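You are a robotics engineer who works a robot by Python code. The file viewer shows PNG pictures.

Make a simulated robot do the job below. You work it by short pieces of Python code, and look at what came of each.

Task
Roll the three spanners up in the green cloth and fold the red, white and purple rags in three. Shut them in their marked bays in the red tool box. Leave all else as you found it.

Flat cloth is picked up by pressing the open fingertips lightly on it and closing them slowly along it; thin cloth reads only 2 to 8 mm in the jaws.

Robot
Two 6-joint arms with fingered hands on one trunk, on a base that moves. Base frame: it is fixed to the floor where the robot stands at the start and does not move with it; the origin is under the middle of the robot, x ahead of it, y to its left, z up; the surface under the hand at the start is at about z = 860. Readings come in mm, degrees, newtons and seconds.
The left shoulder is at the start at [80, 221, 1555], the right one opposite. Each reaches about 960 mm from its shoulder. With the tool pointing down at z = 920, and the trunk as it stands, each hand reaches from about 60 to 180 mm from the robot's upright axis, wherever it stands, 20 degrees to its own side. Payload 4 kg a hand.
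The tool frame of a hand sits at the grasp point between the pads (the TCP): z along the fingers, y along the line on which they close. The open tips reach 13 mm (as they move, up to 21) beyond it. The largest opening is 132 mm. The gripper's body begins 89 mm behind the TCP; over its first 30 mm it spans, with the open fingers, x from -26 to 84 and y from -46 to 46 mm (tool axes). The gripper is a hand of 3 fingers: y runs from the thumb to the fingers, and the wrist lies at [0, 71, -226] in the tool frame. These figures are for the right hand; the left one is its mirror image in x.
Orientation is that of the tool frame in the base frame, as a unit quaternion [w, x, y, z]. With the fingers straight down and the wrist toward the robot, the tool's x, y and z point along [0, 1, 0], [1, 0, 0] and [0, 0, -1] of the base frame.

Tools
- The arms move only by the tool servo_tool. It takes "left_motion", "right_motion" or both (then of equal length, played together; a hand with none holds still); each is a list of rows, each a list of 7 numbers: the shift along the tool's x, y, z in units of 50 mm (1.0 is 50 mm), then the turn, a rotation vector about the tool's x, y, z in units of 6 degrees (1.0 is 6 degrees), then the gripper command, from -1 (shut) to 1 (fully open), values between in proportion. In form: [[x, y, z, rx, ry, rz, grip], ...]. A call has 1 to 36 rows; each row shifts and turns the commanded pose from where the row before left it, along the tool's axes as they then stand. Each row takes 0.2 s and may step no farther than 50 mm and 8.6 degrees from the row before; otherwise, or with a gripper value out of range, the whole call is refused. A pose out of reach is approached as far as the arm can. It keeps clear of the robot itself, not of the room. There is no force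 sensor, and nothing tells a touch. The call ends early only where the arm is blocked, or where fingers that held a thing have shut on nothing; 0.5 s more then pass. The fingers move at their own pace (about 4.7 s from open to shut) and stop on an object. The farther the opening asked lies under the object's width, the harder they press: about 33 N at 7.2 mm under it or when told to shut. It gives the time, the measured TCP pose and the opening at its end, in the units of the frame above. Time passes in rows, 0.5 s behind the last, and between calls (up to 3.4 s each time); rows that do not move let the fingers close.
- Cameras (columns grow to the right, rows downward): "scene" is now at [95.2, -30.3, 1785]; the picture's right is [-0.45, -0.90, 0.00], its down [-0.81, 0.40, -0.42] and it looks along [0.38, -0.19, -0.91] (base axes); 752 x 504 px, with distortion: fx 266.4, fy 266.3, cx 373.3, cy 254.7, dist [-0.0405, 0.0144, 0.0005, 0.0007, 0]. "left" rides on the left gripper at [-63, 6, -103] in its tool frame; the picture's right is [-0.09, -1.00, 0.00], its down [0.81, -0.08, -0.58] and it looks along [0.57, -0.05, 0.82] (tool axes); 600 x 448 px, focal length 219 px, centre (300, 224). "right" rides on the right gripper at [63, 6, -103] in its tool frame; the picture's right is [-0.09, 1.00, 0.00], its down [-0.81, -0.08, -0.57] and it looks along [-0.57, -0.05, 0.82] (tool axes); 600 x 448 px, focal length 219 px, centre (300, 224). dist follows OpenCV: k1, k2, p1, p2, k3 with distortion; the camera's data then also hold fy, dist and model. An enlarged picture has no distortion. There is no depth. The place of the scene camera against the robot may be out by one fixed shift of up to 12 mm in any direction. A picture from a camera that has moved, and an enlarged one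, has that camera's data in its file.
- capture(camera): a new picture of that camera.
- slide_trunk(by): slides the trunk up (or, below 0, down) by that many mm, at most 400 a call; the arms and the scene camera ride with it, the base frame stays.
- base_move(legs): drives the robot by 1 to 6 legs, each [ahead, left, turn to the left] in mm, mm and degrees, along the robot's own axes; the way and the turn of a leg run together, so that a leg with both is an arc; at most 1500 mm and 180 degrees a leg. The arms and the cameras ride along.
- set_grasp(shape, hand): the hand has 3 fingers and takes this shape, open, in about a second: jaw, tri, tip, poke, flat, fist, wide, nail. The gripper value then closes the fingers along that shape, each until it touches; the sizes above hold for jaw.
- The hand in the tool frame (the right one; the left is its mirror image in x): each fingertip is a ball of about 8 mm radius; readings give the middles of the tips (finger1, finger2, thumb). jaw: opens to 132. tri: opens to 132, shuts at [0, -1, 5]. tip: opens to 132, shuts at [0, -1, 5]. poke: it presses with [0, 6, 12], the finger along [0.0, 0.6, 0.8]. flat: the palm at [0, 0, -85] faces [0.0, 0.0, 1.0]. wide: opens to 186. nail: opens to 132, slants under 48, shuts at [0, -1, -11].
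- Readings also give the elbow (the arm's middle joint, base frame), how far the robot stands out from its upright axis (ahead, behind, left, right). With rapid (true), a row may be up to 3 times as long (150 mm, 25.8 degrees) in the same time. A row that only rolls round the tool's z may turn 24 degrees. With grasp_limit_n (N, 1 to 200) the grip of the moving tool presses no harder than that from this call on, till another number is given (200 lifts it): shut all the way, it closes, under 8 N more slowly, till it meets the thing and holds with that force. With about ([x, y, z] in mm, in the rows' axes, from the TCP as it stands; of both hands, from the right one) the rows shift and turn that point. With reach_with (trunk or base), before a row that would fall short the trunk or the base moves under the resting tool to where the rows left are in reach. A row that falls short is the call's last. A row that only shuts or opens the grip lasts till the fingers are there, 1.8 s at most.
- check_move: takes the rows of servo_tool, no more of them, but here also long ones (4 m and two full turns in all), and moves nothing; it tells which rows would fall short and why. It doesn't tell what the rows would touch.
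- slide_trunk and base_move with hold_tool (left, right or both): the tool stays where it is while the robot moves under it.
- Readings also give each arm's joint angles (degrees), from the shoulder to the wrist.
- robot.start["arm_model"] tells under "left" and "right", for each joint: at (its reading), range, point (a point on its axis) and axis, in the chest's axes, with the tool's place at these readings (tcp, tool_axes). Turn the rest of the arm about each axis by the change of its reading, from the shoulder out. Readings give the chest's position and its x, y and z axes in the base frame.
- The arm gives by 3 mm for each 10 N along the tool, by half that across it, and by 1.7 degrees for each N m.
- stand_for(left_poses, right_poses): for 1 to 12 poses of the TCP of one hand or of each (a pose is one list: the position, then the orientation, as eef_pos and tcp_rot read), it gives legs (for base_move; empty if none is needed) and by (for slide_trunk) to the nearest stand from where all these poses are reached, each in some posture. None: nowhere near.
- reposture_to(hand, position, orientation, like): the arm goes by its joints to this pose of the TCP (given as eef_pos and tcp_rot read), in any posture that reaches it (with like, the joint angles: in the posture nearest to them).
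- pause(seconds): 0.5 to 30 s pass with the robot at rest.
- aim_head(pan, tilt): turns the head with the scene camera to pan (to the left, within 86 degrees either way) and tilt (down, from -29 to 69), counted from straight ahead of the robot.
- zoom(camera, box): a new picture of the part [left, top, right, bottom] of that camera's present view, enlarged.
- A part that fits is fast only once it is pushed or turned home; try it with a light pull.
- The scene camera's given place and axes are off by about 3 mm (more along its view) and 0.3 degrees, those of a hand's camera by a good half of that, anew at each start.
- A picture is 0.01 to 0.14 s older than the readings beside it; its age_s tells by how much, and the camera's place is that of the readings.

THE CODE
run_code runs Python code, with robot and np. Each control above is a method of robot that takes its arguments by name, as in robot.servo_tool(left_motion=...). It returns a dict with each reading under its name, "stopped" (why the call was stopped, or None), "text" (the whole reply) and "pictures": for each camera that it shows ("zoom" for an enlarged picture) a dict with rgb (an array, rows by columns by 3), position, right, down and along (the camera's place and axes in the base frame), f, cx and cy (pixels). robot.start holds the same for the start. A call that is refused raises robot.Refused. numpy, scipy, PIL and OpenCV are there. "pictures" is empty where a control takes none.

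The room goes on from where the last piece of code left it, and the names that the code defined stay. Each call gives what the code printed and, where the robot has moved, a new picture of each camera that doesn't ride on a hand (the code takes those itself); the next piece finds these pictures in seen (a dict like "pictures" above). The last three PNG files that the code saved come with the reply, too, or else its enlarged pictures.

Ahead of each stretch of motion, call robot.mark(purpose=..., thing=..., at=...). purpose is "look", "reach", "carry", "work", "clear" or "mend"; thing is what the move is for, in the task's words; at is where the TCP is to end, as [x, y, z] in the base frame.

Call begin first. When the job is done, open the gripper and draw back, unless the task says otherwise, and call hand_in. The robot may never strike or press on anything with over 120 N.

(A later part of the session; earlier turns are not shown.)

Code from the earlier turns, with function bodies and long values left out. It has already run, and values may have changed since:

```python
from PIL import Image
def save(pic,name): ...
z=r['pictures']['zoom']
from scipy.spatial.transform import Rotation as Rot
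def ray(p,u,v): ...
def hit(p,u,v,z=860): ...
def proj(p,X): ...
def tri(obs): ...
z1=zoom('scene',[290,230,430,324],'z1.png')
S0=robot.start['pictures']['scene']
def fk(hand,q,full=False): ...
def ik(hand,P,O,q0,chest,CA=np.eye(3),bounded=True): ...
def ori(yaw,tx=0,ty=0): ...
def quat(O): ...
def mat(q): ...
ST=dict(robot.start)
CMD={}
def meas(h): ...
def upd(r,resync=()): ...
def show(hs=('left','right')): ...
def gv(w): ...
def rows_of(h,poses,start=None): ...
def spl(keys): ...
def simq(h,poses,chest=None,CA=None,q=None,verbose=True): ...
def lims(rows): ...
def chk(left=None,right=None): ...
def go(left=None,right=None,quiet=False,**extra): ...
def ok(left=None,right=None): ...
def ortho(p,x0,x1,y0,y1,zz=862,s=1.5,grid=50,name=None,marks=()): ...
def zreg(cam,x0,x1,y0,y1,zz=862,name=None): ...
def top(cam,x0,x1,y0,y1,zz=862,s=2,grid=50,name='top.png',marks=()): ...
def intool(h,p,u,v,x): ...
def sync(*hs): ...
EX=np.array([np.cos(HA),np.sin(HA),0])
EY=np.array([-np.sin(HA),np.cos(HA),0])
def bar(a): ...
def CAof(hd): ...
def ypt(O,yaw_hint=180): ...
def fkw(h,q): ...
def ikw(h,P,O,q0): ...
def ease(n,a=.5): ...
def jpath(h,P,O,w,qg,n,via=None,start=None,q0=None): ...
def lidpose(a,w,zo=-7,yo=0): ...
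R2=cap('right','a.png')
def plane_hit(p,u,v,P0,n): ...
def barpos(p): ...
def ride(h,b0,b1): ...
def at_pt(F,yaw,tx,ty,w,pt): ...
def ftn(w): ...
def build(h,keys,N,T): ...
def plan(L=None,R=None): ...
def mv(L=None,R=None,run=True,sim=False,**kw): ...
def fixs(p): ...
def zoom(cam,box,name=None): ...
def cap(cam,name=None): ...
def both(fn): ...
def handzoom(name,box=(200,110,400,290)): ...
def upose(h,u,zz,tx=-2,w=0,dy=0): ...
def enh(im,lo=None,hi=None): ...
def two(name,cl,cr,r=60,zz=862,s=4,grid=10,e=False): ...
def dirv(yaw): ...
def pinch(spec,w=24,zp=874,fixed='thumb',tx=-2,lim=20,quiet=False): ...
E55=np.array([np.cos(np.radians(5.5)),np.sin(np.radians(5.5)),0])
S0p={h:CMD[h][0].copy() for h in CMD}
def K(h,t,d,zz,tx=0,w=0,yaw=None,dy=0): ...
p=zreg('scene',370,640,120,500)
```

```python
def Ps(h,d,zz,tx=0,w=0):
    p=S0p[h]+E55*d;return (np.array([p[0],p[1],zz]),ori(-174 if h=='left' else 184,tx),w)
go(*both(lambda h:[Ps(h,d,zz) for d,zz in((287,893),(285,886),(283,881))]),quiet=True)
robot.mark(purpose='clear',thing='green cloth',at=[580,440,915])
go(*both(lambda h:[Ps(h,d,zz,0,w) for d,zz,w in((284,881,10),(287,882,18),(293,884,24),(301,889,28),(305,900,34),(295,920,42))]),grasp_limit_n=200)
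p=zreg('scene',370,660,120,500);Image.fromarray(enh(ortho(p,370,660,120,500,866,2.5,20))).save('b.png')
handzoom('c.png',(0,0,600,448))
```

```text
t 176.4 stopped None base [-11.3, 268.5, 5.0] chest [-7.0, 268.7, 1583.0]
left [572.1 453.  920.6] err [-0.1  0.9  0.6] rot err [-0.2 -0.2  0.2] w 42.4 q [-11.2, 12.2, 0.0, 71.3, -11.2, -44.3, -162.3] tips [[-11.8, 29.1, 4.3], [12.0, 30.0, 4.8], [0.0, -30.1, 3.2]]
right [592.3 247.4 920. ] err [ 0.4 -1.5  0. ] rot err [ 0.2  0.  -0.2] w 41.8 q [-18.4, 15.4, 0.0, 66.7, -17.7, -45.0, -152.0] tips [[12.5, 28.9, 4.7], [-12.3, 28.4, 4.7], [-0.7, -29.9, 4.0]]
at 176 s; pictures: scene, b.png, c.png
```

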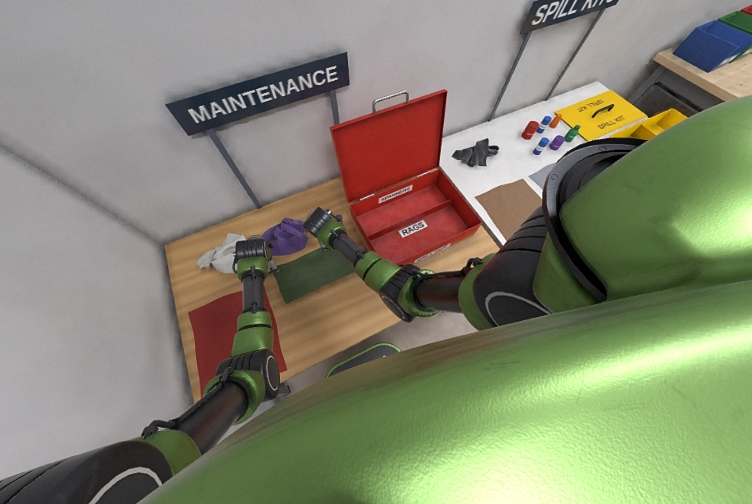

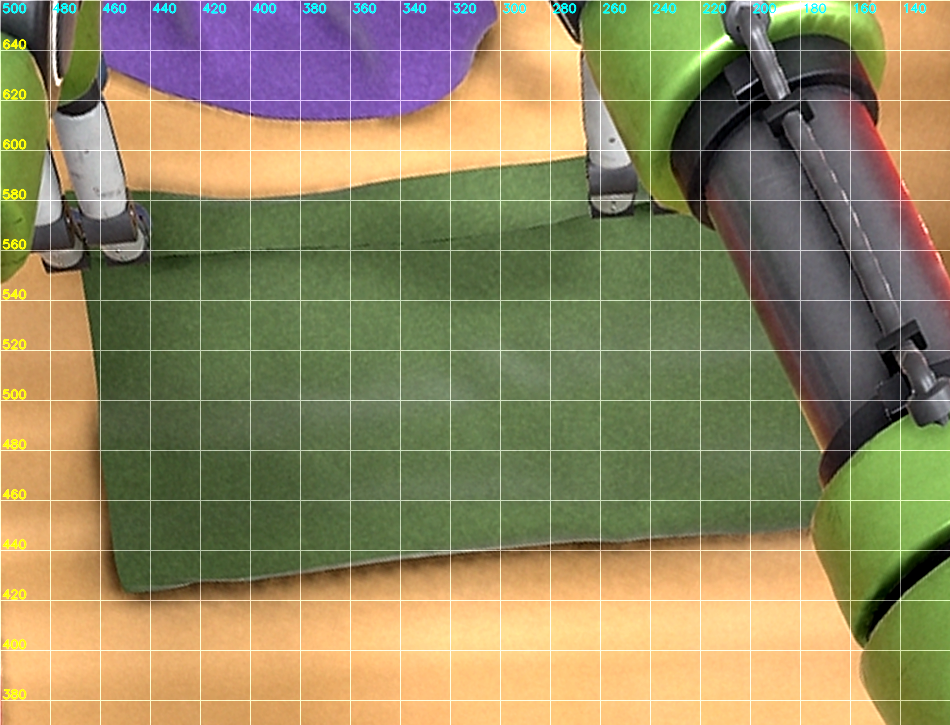

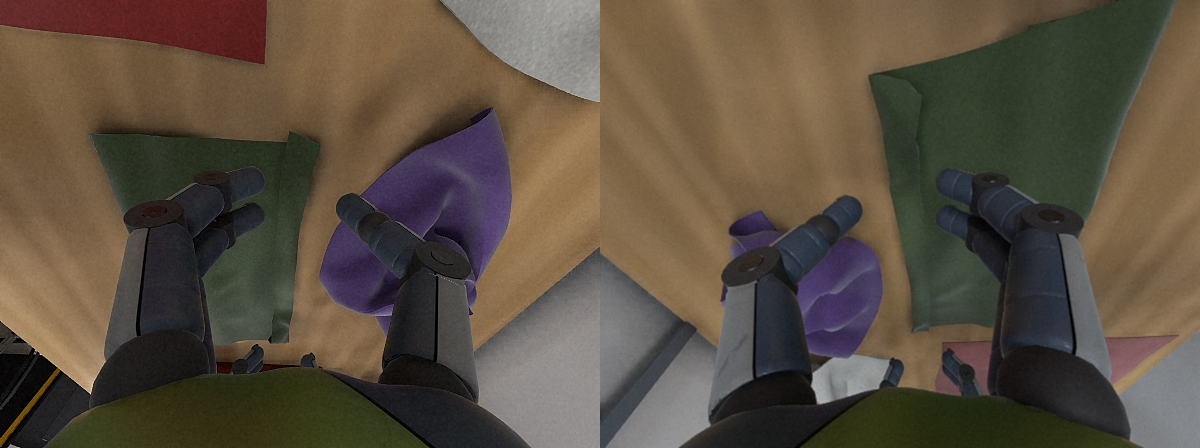

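```python
sync('left','right')
robot.mark(purpose='reach',thing='the rolled part of the green cloth',at=[462,385,875])
for ty in(3,5,7,9):
    L=[(4,510,420,922,-174,0,ty*.5,76),(8,462,386,900,-173,0,ty,76)];R=[(4,530,245,922,185,0,-ty*.5,76),(8,477,244,900,186,0,-ty,76)]
    L2_=L+[(10,462,386,874,-173,0,ty,76),(14,440,384,1010,-173,0,ty,76),(19,340,376,1020,-173,0,ty,76)];R2_=R+[(10,477,244,874,186,0,-ty,76),(14,455,242,1010,186,0,-ty,76),(19,355,234,1020,186,0,-ty,76)]
    print(ty)
    if mv(L2_,R2_,run=False,sim=True): break
mv(L,R)
two('a.png',(470,400),(485,230),r=90,zz=866,s=3,grid=10,e=True)
handzoom('c.png',(100,30,500,400))
```

```text
3
left max err 0.0 max dq 10 qmin [ -32.9  -20.2    0.    73.7  -21.4  -66.7 -161. ] qmax [ -12.4   10.2    0.   121.   -11.7  -41.5 -141.5]
right max err 0.0 max dq 10 qmin [ -33.6  -19.3    0.    69.6  -20.   -66.1 -153.7] qmax [ -18.7   13.2    0.   120.3  -13.9  -40.6 -143.9]
ok 19
t 178.5 stopped None base [-11.3, 268.5, 5.0] chest [-9.2, 268.2, 1583.0]
left [461.2 386.3 900.3] err [-0.8  0.3  0.3] rot err [ 0.2  0.  -0.2] w 75.0 q [-22.4, -2.6, 0.0, 85.4, -18.7, -46.1, -146.3] tips [[-11.9, 45.5, 4.1], [12.2, 46.0, 6.2], [-0.4, -47.5, 3.9]]
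right [476.9 243.7 900.7] err [-0.1 -0.3  0.7] rot err [-0.3  0.3  0.1] w 75.5 q [-23.0, -1.5, 0.0, 84.4, -16.5, -45.7, -149.5] tips [[11.8, 46.0, 4.5], [-11.9, 46.1, 4.6], [0.5, -47.2, 3.4]]
at 179 s; pictures: scene, a.png, c.png
```

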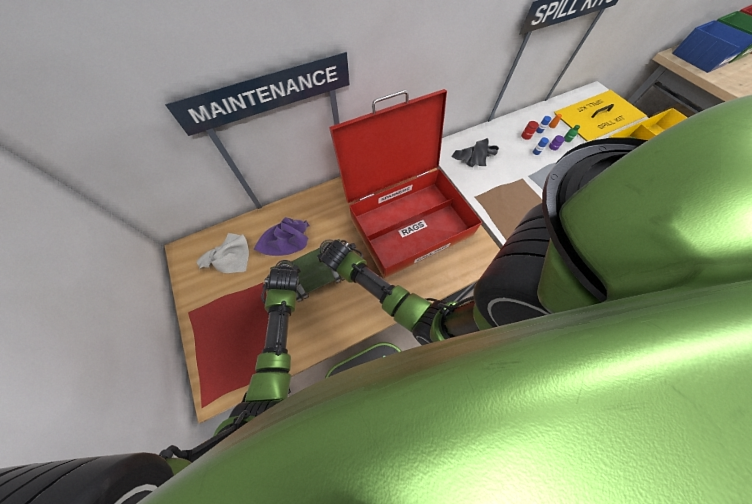

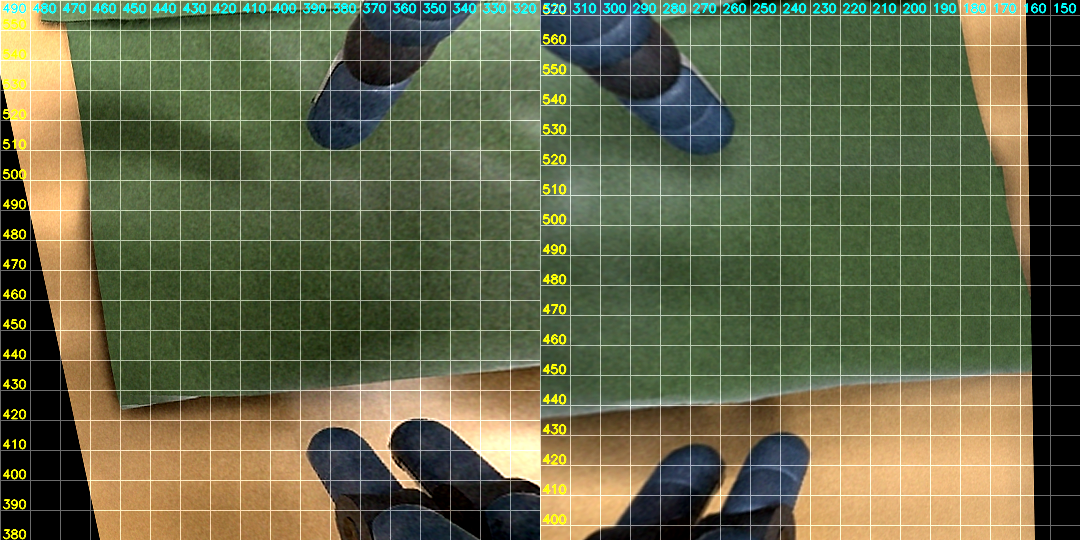

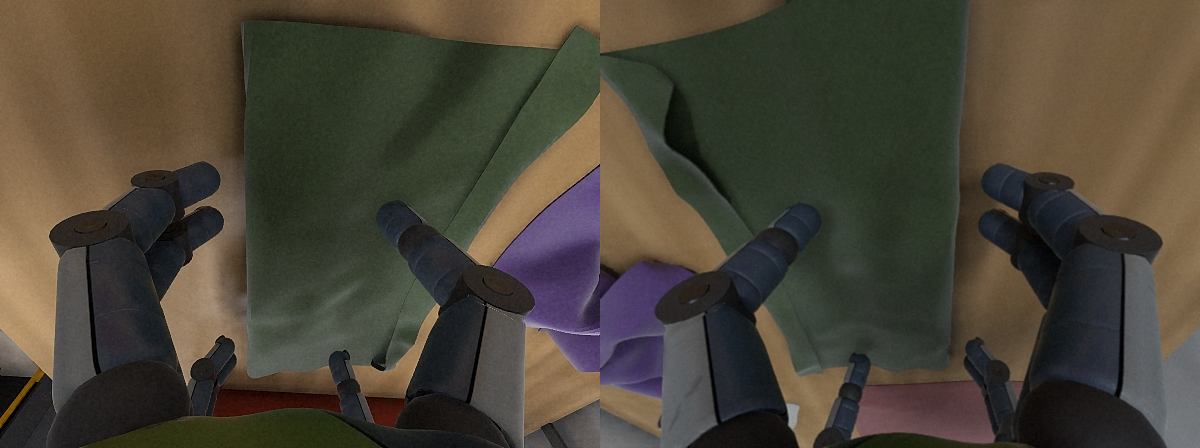

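```python
PP={'left':np.array([460,386,0.]),'right':np.array([478.5,244,0.])};OO={'left':ori(-173,-0.5,2),'right':ori(186,-0.5,-2)}
go(*both(lambda h:[(PP[h]+[0,0,zz],OO[h],76) for zz in(887,878,874)]+[(PP[h]+[0,0,874],OO[h],w) for w in(70,64,58,52,46,40,34,28,22,22)]),grasp_limit_n=15)
handzoom('a.png',(150,60,450,400));zoom('scene',[270,235,370,315],'b.png');
```

```text
t 185.2 stopped None base [-11.3, 268.5, 5.0] chest [-9.3, 268.2, 1583.1]
left [459.1 386.3 874.7] err [-0.9  0.3  0.7] rot err [ 0.2  0.2 -0.2] w 14.0 q [-22.8, -1.2, 0.0, 79.7, -20.7, -43.1, -144.0] tips [[-12.2, 14.7, 4.5], [12.9, 13.6, 5.4], [-0.1, -14.2, 3.2]]
right [477.6 243.9 875. ] err [-0.9 -0.1  1. ] rot err [-0.   0.2  0.2] w 16.8 q [-23.4, 0.1, 0.0, 78.3, -18.7, -42.2, -147.1] tips [[11.8, 15.7, 4.6], [-12.8, 16.6, 4.7], [0.4, -17.1, 3.9]]
at 185 s; pictures: scene, a.png, b.png
```

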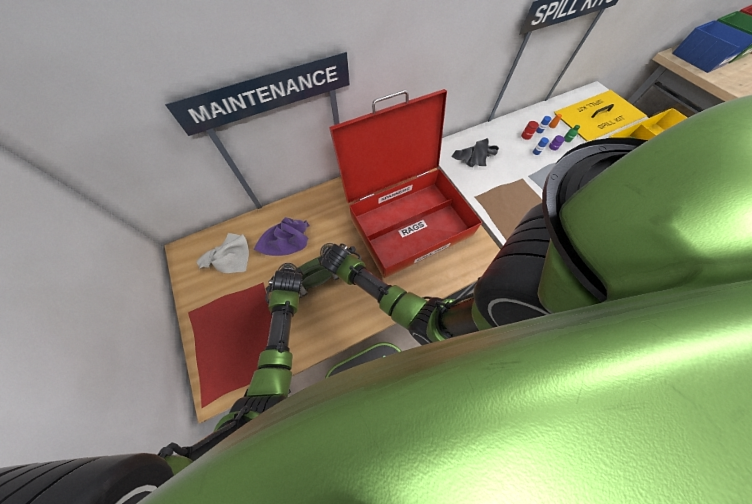

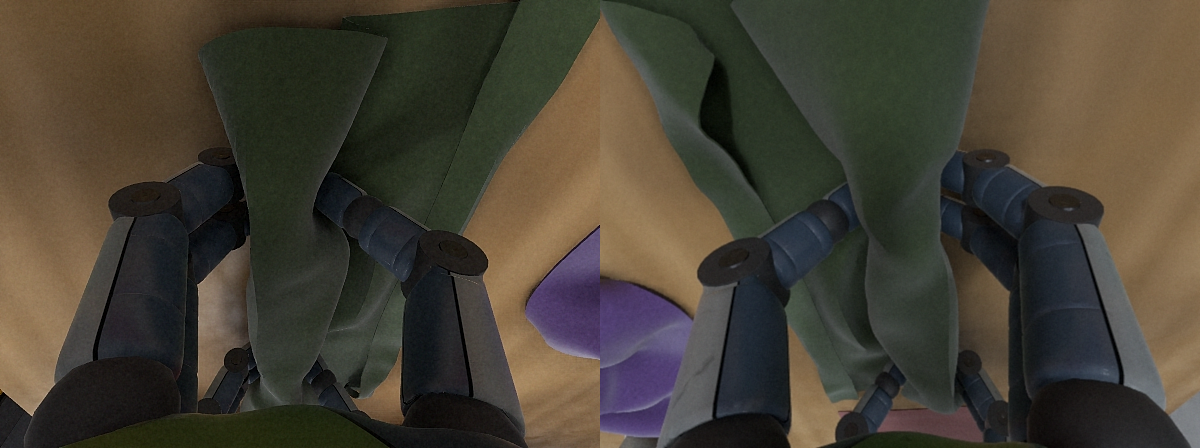

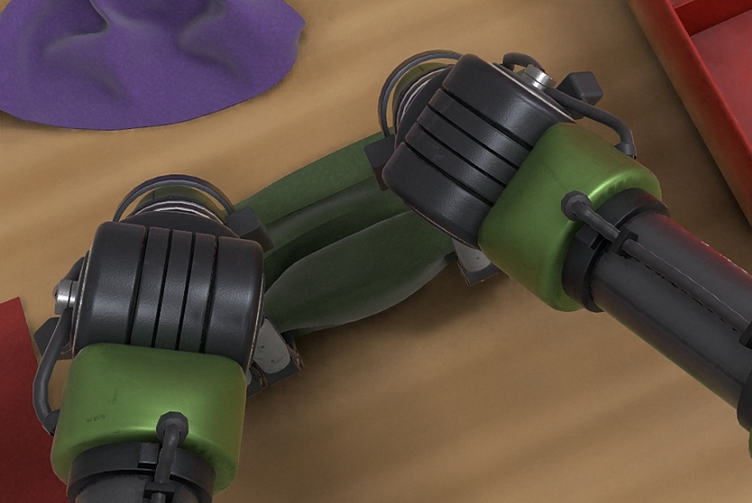

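```python
robot.mark(purpose='work',thing='green cloth, wound on round the spanners',at=[460,386,880])
go(*both(lambda h:[(PP[h]+[0,0,zz]-EX*d,OO[h],0) for zz,d in((875,0),(876,0),(880,0),(888,1),(900,4),(915,10))]))
handzoom('a.png',(100,0,500,448));zoom('scene',[260,225,380,325],'b.png');
```

```text
t 187.2 stopped None base [-11.3, 268.5, 5.0] chest [-9.1, 268.2, 1583.0]
left [449.1 385.2 914.9] err [-0.9  0.1 -0.1] rot err [ 0.1  0.2 -0.3] w 11.0 q [-23.5, -4.2, 0.0, 89.8, -19.0, -50.0, -146.5] tips [[-12.1, 8.2, 2.4], [12.3, 12.6, 4.9], [-0.2, -9.2, 2.3]]
right [468.  243.1 915.2] err [-0.5  0.   0.2] rot err [-0.   0.2  0.2] w 11.0 q [-24.0, -2.9, 0.0, 88.4, -17.0, -49.2, -149.5] tips [[11.7, 10.2, 3.9], [-12.4, 11.5, 4.0], [-0.4, -9.8, 1.7]]
at 188 s; pictures: scene, a.png, b.png
```

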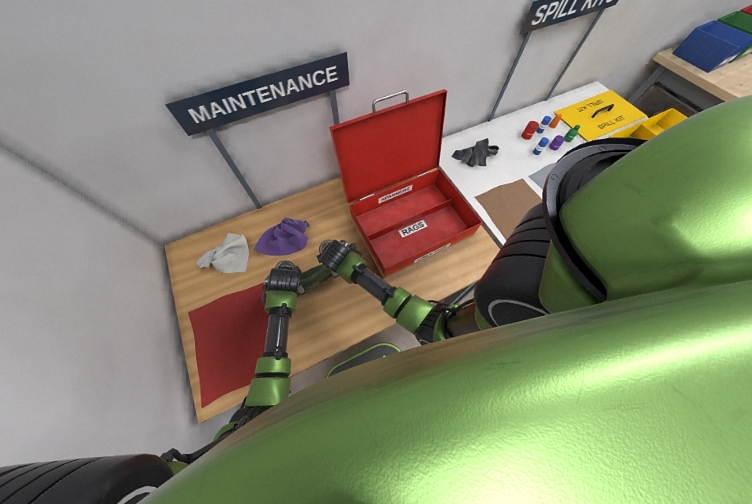

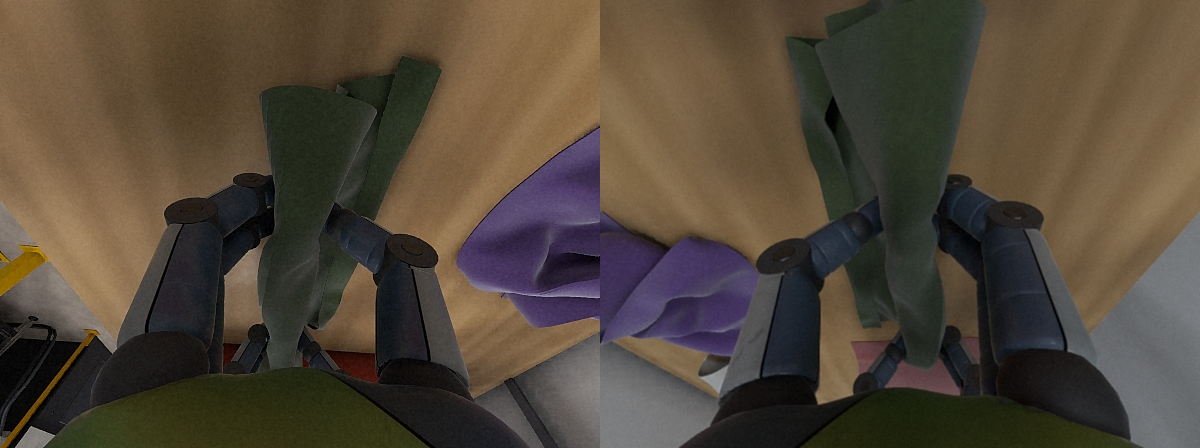

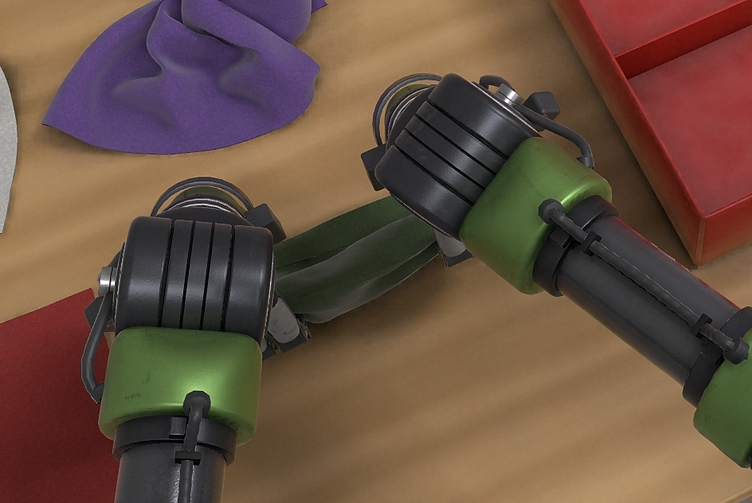

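```python
p=zoom('scene',[292,255,345,300]);Image.fromarray(enh(p['rgb'])).save('b.png')
a=zoom('left',[220,260,400,400])['rgb'];b=zoom('right',[200,260,380,400])['rgb'];Image.fromarray(enh(np.hstack([a,b]))).save('a.png')
a=zoom('left',[220,30,440,200])['rgb'];b=zoom('right',[150,0,380,180])['rgb'];Image.fromarray(enh(np.hstack([a,b]))).save('c.png')
```

```text
at 189 s; pictures: b.png, a.png, c.png
```

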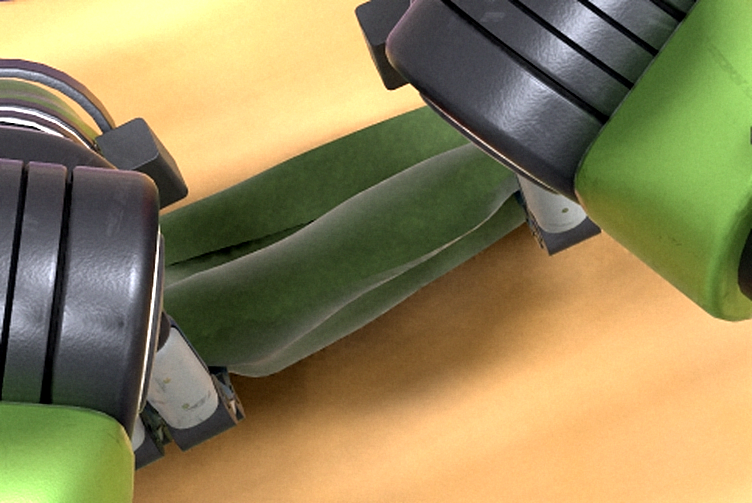

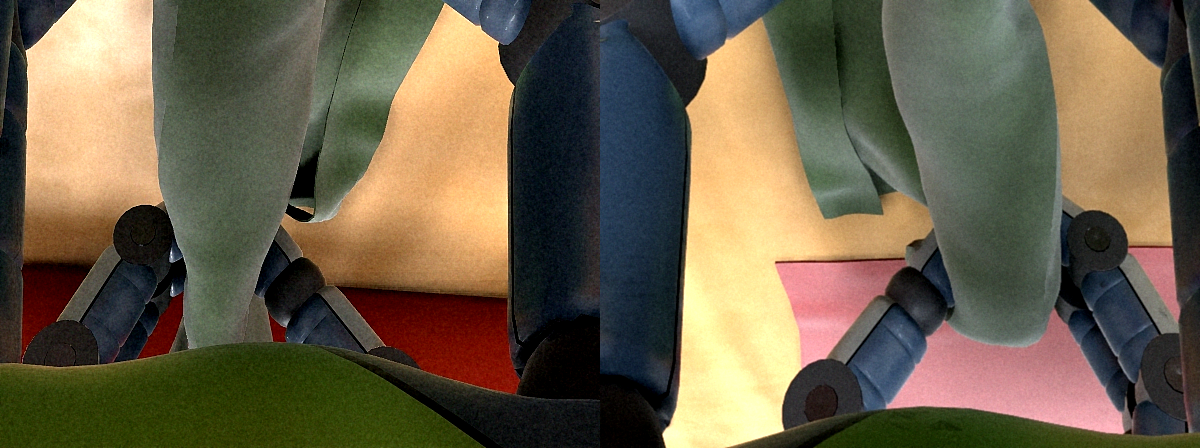

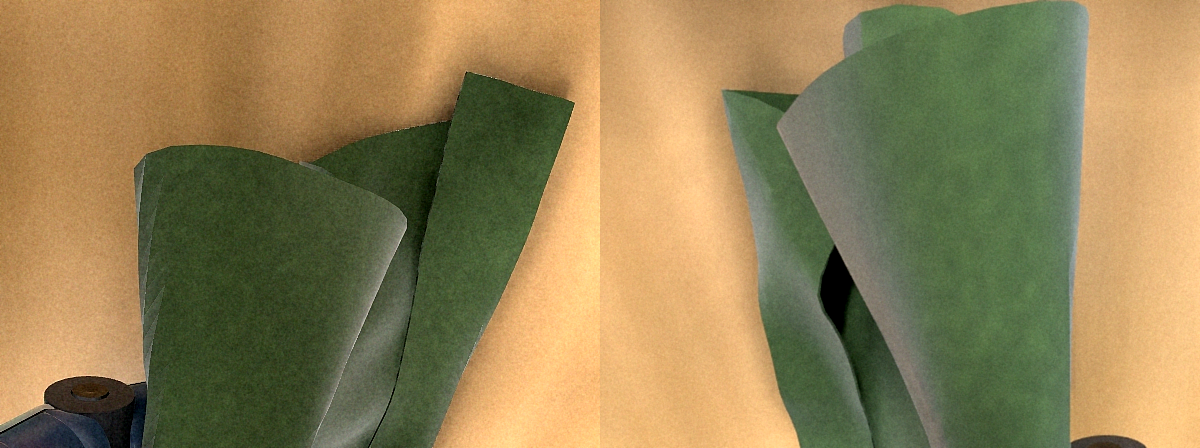

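```python
def KB(h,t,d,zz,tx=-0.5,w=0):
    p=PP[h]+E55*d
    return (t,p[0],p[1],zz,-173 if h=='left' else 186,tx,2 if h=='left' else -2,w)
mv(*both(lambda h:[KB(h,3,-35,955,4),KB(h,8,-75,990,12)]),sim=True)
handzoom('a.png',(100,0,500,448));p=zoom('scene',[270,235,370,325]);Image.fromarray(enh(p['rgb'])).save('b.png')
```

```text
left max err 0.0 max dq 4 qmin [ -33.9  -19.5    0.    93.5  -34.4  -52.5 -145.4] qmax [ -24.3   -5.9    0.   112.2  -20.1  -51.  -131.7]
right max err 0.0 max dq 4 qmin [ -33.4  -18.5    0.    92.3  -31.6  -51.4 -148.7] qmax [ -24.6   -4.7    0.   111.5  -18.   -49.9 -135.7]
t 192.1 stopped None base [-11.3, 268.5, 5.0] chest [-9.8, 268.1, 1583.0]
left [384.9 378.9 989.7] err [-0.4  0.1 -0.3] rot err [ 0.1  0.1 -0.1] w 9.9 q [-34.4, -19.9, 0.0, 112.7, -34.8, -51.9, -131.4] tips [[-11.7, 6.8, 1.5], [11.2, 10.9, 4.1], [0.7, -7.0, 1.5]]
right [404.2 237.1 990. ] err [0.4 0.3 0. ] rot err [-0.   0.   0.1] w 6.2 q [-33.9, -18.8, 0.0, 111.9, -32.1, -50.2, -135.3] tips [[12.0, 6.3, 2.8], [-11.6, 7.3, 2.9], [0.4, -4.7, 1.0]]
at 193 s; pictures: scene, a.png, b.png
```

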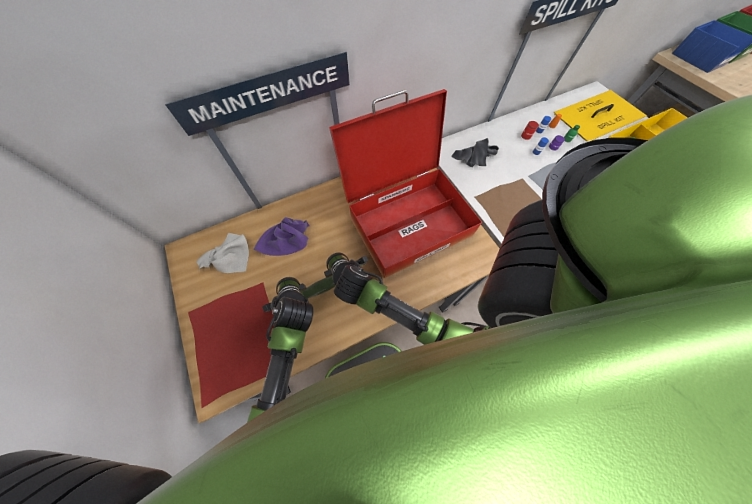

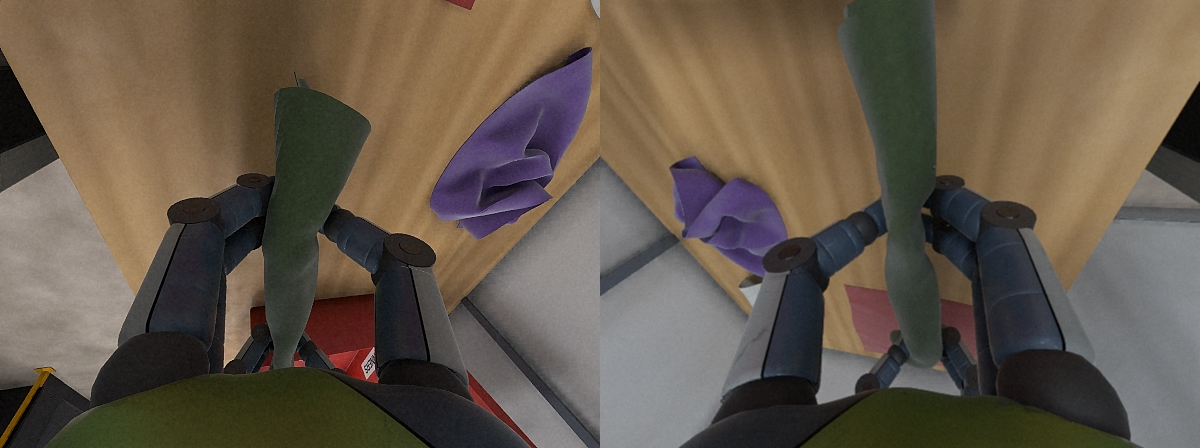

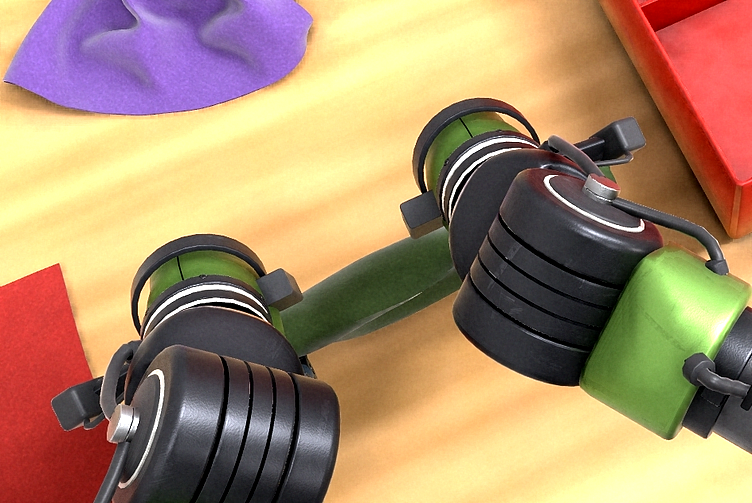

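```python
mv(*both(lambda h:[KB(h,3,-50,965,11),KB(h,6,-5,935,9),KB(h,9,30,912,8),KB(h,11,38,898,8),KB(h,13,38,888,8)]))
handzoom('a.png',(100,0,500,448));p=zoom('scene',[265,225,375,315]);Image.fromarray(enh(p['rgb'])).save('b.png')
```

```text
t 199.2 stopped None base [-11.2, 268.5, 5.0] chest [-10.0, 268.4, 1583.2]
left [498.  389.4 891.3] err [ 0.2 -0.2  3.3] rot err [ 0.2 -0.2 -0.3] w 9.6 q [-22.7, -0.5, 0.0, 79.4, -29.0, -36.4, -137.9] tips [[-11.7, 6.8, 1.5], [11.2, 10.9, 4.1], [-0.6, -7.1, -0.2]]
right [516.  248.7 889.9] err [-0.3  1.1  1.9] rot err [0.1 0.  0.2] w 5.8 q [-23.1, 0.9, 0.0, 77.7, -26.2, -35.1, -141.7] tips [[12.0, 6.3, 2.8], [-12.0, 6.4, 2.6], [1.0, -5.5, 1.4]]
at 200 s; pictures: scene, a.png, b.png
```

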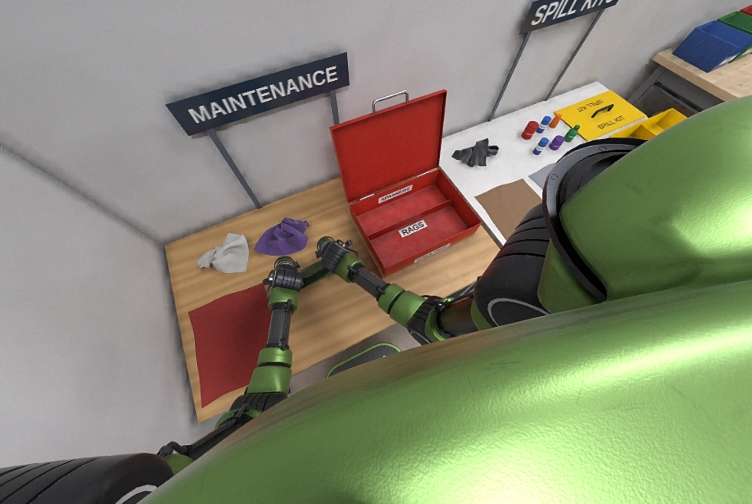

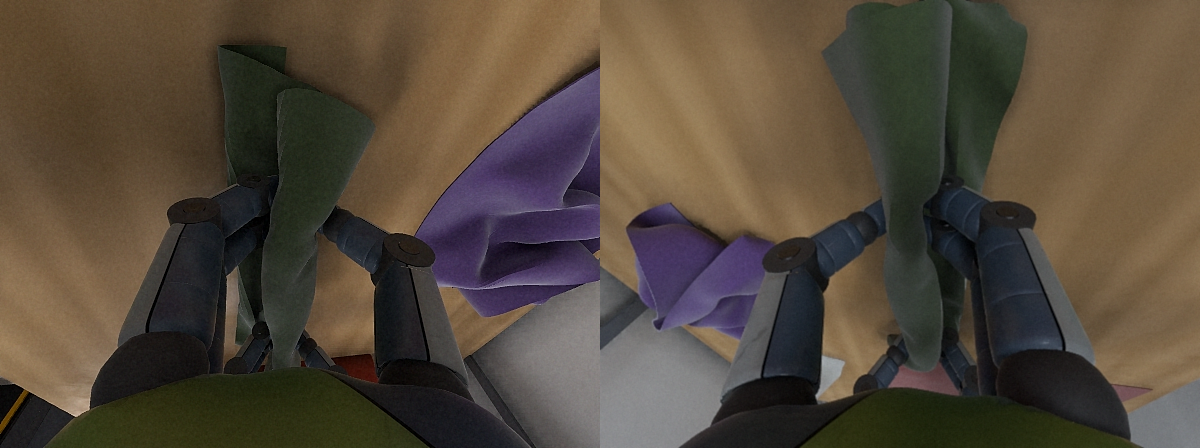

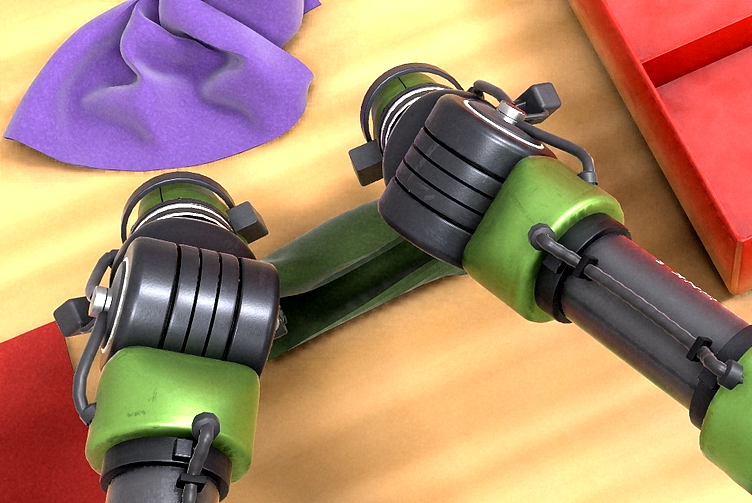

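```python
Q={h:PP[h]+E55*40+[0,0,863] for h in PP}
def RB(h,a,w=0,d=0,dz=0):
    r=Rot.from_rotvec(-np.array([-E55[1],E55[0],0])*np.radians(a)).apply(E55*-2+[0,0,27])
    return (Q[h]+r+E55*d+[0,0,dz],ori(-173 if h=='left' else 186,8+a,2 if h=='left' else -2),w)
PL,PR=both(lambda h:[RB(h,a) for a in(2,6,11,16,21,26,30)])
simq('left',PL,verbose=False);simq('right',PR,verbose=False)
if ok(PL,PR): go(PL,PR)
handzoom('a.png',(100,0,500,448));p=zoom('scene',[265,225,375,315]);Image.fromarray(enh(p['rgb'])).save('b.png')
```

```text
left max err 0.0 max dq 16 qmin [ -31.9   -7.9    0.    71.2 -108.9  -34.6 -134.6] qmax [-23.1  -0.7   0.   79.1 -32.1 -27.1 -57.9]
right max err 0.0 max dq 19 qmin [ -31.1   -7.2    0.    70.5 -112.6  -33.  -138.9] qmax [-23.2   0.4   0.   78.  -29.1 -24.1 -55.6]
t 205.3 stopped None base [-11.2, 268.5, 5.0] chest [-9.4, 268.1, 1583.0]
left [483.7 388.3 885.5] err [-1.  -0.1  0.1] rot err [-0.1  0.  -0.1] w 8.0 q [-32.3, -8.8, 0.0, 72.2, -108.7, -34.5, -58.0] tips [[-12.4, 6.8, 3.3], [12.3, 10.7, 4.7], [-0.3, -5.9, 1.2]]
right [502.2 246.5 885.3] err [-1.   0.1 -0.1] rot err [0.1 0.2 0.1] w 4.4 q [-31.6, -8.0, 0.0, 71.6, -111.7, -31.0, -56.4] tips [[12.0, 6.3, 2.8], [-12.3, 6.0, 3.9], [1.0, -5.5, 1.4]]
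at 205 s; pictures: scene, a.png, b.png
```

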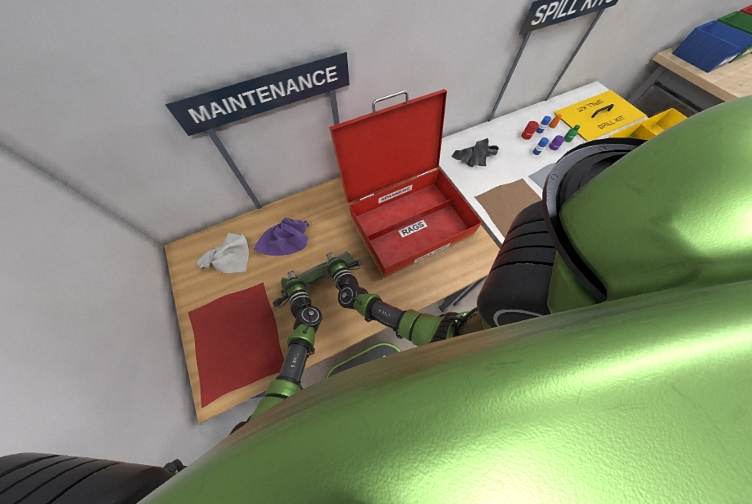

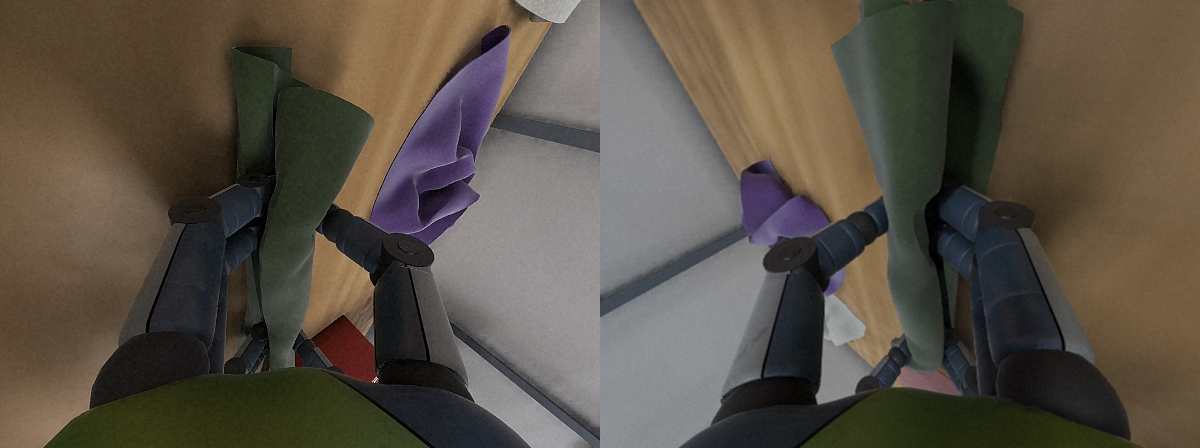

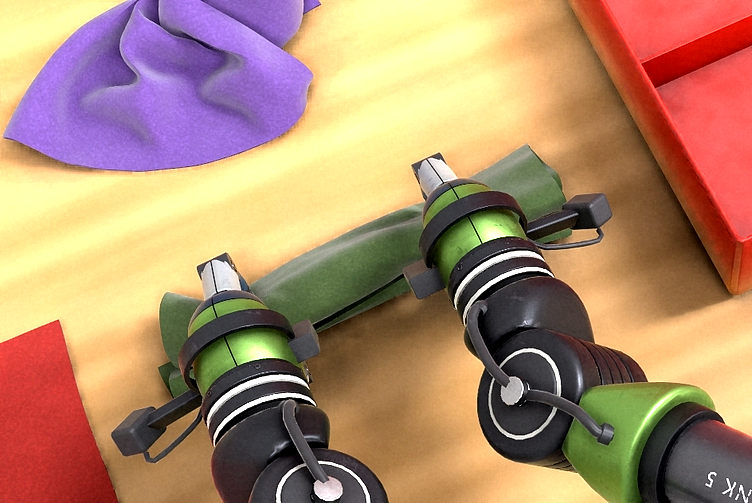

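```python
robot.mark(purpose='clear',thing='green roll',at=[420,383,915])
seq=[(30,8,0,1),(30,14,-1,3),(30,20,-4,5),(30,26,-9,7),(30,30,-17,8),(30,32,-28,9),(30,34,-42,10),(28,36,-56,13),(24,40,-66,22),(18,46,-70,36)]
PL,PR=both(lambda h:[RB(h,a,w,d,dz) for a,w,d,dz in seq])
if ok(PL,PR): go(PL,PR,grasp_limit_n=200)
handzoom('a.png',(0,0,600,448));p=zoom('scene',[265,225,375,315]);Image.fromarray(enh(p['rgb'])).save('b.png')
```

```text
t 208.1 stopped None base [-11.3, 268.5, 5.0] chest [-10.3, 268.1, 1583.0]
left [419.1 382.5 924.5] err [-0.8  0.4  0.4] rot err [ 0.1 -0.2 -0.2] w 45.6 q [-36.1, -18.2, 0.0, 94.4, -68.3, -35.9, -97.4] tips [[-11.7, 31.0, 4.9], [11.9, 30.7, 5.1], [0.0, -31.6, 4.3]]
right [437.4 240.6 924.6] err [-1.   0.5  0.5] rot err [0.1 0.3 0.2] w 44.7 q [-35.4, -17.3, 0.0, 93.8, -66.2, -32.7, -100.6] tips [[12.0, 30.5, 5.3], [-12.5, 31.1, 4.9], [-0.2, -31.6, 4.2]]
at 208 s; pictures: scene, a.png, b.png
```

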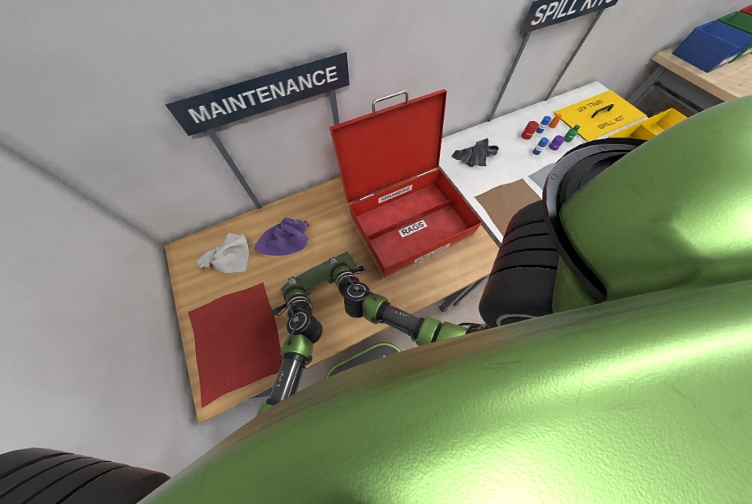

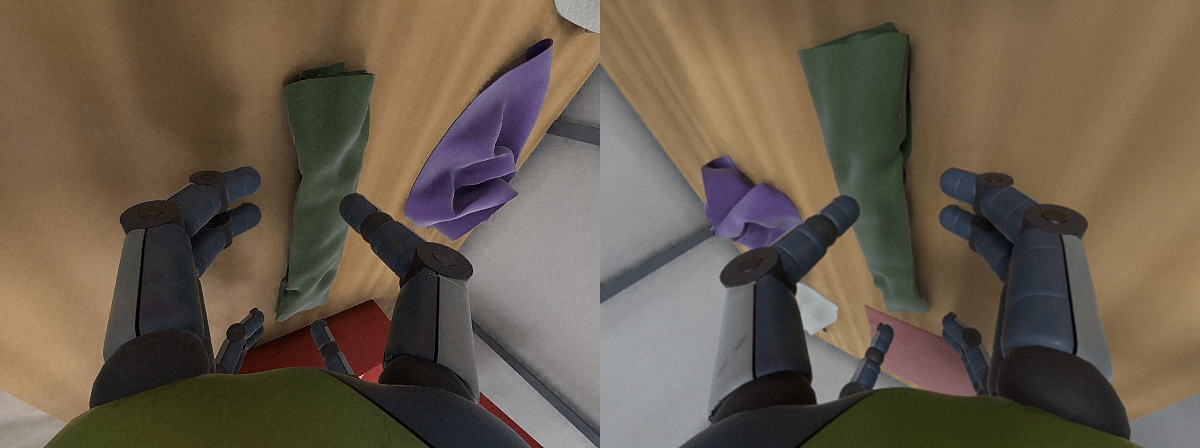

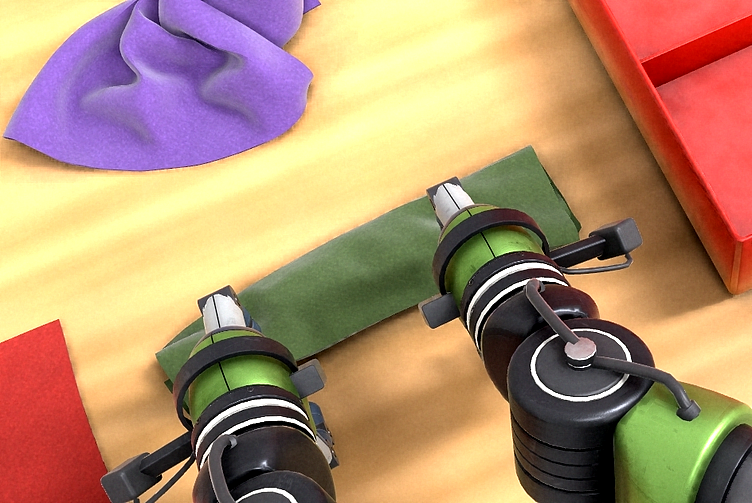

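```python
a=zoom('left',[270,40,390,130])['rgb'];b=zoom('right',[190,10,320,108])['rgb']
c=zoom('left',[255,260,345,328])['rgb'];d=zoom('right',[255,260,345,328])['rgb']
Image.fromarray(enh(np.vstack([np.hstack([a,b]),np.hstack([c,d])]))).save('a.png')
a=ortho(zreg('left',420,560,300,480),420,560,300,480,868,3,10);b=ortho(zreg('right',420,560,140,320),420,560,140,320,868,3,10)
Image.fromarray(enh(np.hstack([a,b]))).save('b.png')
```

```text
at 208 s; pictures: a.png, b.png
```

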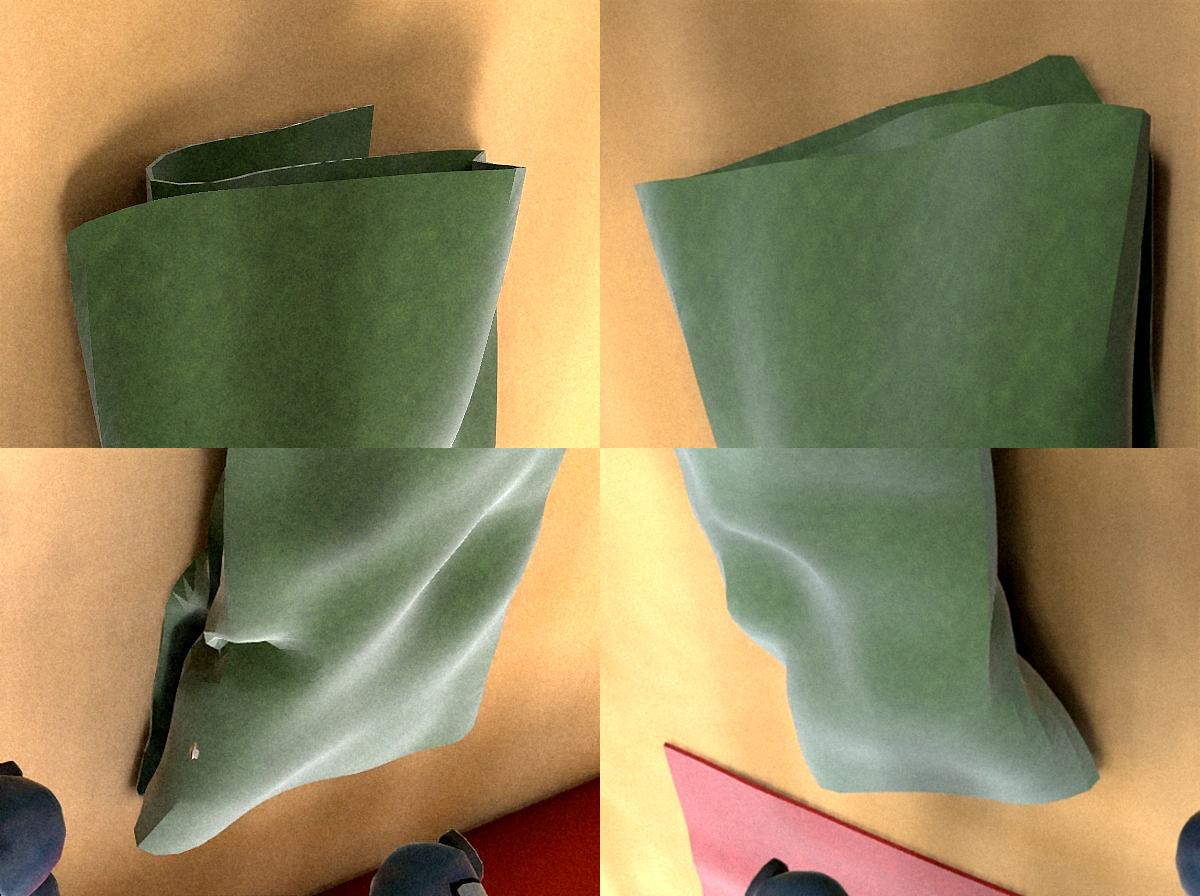

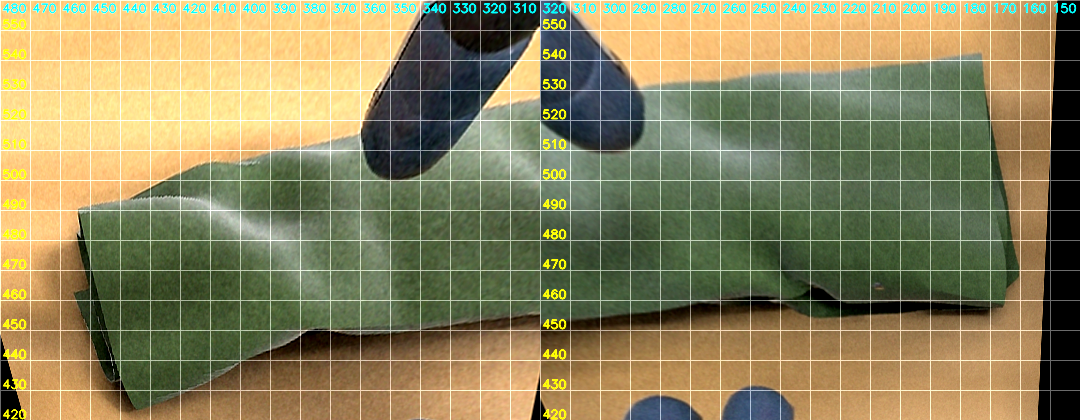

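```python
zb=zoom('scene',[310,325,420,395],'a.png')
print(ST['robot x, y, heading'])
for zz in(150,250,330):
    print(zz,[hit(S0,u,v,zz).round(0).tolist() for u,v in((325,379),(333,366),(362,351),(384,343),(394,344),(402,351))])
print('leg',hit(z,640,291,0),hit(z,627,286,0),hit(z1,615,500,0),hit(z1,680,463,0))
for zz in(150,250,330): print(zz,[hit(R2,u,v,zz).round(0).tolist() for u,v in((540,36),(598,36),(470,207),(535,220))])
```

```text
[-11.3, 268.5, 5.0]
150 [[207.0, 215.0, 150.0], [250.0, 148.0, 150.0], [250.0, -36.0, 150.0], [233.0, -171.0, 150.0], [201.0, -221.0, 150.0], [146.0, -244.0, 150.0]]
250 [[200.0, 200.0, 250.0], [240.0, 137.0, 250.0], [240.0, -35.0, 250.0], [224.0, -162.0, 250.0], [195.0, -209.0, 250.0], [143.0, -231.0, 250.0]]
330 [[194.0, 188.0, 330.0], [233.0, 128.0, 330.0], [233.0, -35.0, 330.0], [217.0, -155.0, 330.0], [190.0, -200.0, 330.0], [140.0, -221.0, 330.0]]
leg [ 282.2 -374.5    0. ] [ 322.9 -337.2    0. ] [ 293.4 -363.     0. ] [ 296.9 -458.3    0. ]
150 [[72.0, -237.0, 150.0], [-39.0, -234.0, 150.0], [25.0, 278.0, 150.0], [-176.0, 279.0, 150.0]]
250 [[97.0, -234.0, 250.0], [-3.0, -230.0, 250.0], [55.0, 227.0, 250.0], [-126.0, 228.0, 250.0]]
330 [[117.0, -231.0, 330.0], [26.0, -227.0, 330.0], [78.0, 187.0, 330.0], [-85.0, 187.0, 330.0]]
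at 208 s; pictures: a.png
```

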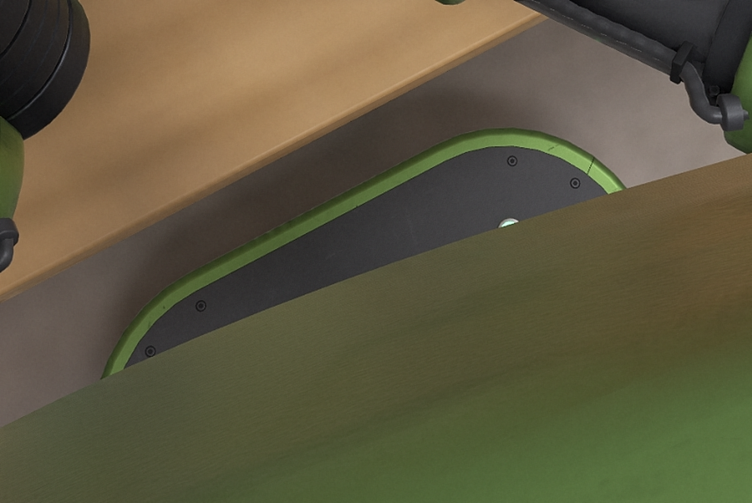

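```python
sync('left','right')
robot.mark(purpose='reach',thing='green roll',at=[480,385,874])
PP={'left':np.array([480.5,385,0.]),'right':np.array([496.5,245,0.])};OO={'left':ori(-172,0,2),'right':ori(186,0,-2)}
mv([(4,450,384,922,-172,14,2,84),(8,479,385,903,-172,2,2,84),(10,480.5,385,885,-172,0,2,84)],[(4,468,243,922,186,14,-2,84),(8,495,245,903,186,2,-2,84),(10,496.5,245,885,186,0,-2,84)],quiet=True)
handzoom('c.png',(100,0,500,448))
go(*both(lambda h:[(PP[h]+[0,0,zz],OO[h],84) for zz in(877,873.7)]+[(PP[h]+[0,0,873.7],OO[h],w) for w in(78,72,66,60,54,48,42,36,30,30)]),grasp_limit_n=15)
handzoom('a.png',(100,0,500,448));p=zoom('scene',[265,225,375,315]);Image.fromarray(enh(p['rgb'])).save('b.png')
```

```text
t 217.2 stopped None base [-11.3, 268.5, 5.0] chest [-9.5, 268.1, 1583.1]
left [481.  384.5 875.2] err [ 0.5 -0.5  1.5] rot err [0.  0.1 0.1] w 36.2 q [-22.5, 1.9, 0.0, 76.1, -22.2, -42.5, -142.1] tips [[-11.7, 26.6, 4.0], [12.3, 22.2, 3.1], [0.2, -25.2, 2.7]]
right [496.4 244.7 874. ] err [-0.1 -0.3  0.3] rot err [-0.  -0.1 -0.3] w 23.2 q [-22.4, 2.5, 0.0, 75.2, -19.2, -40.7, -147.2] tips [[12.2, 18.1, 4.6], [-11.8, 18.2, 4.7], [0.2, -19.3, 2.8]]
at 218 s; pictures: scene, c.png, a.png, b.png
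```

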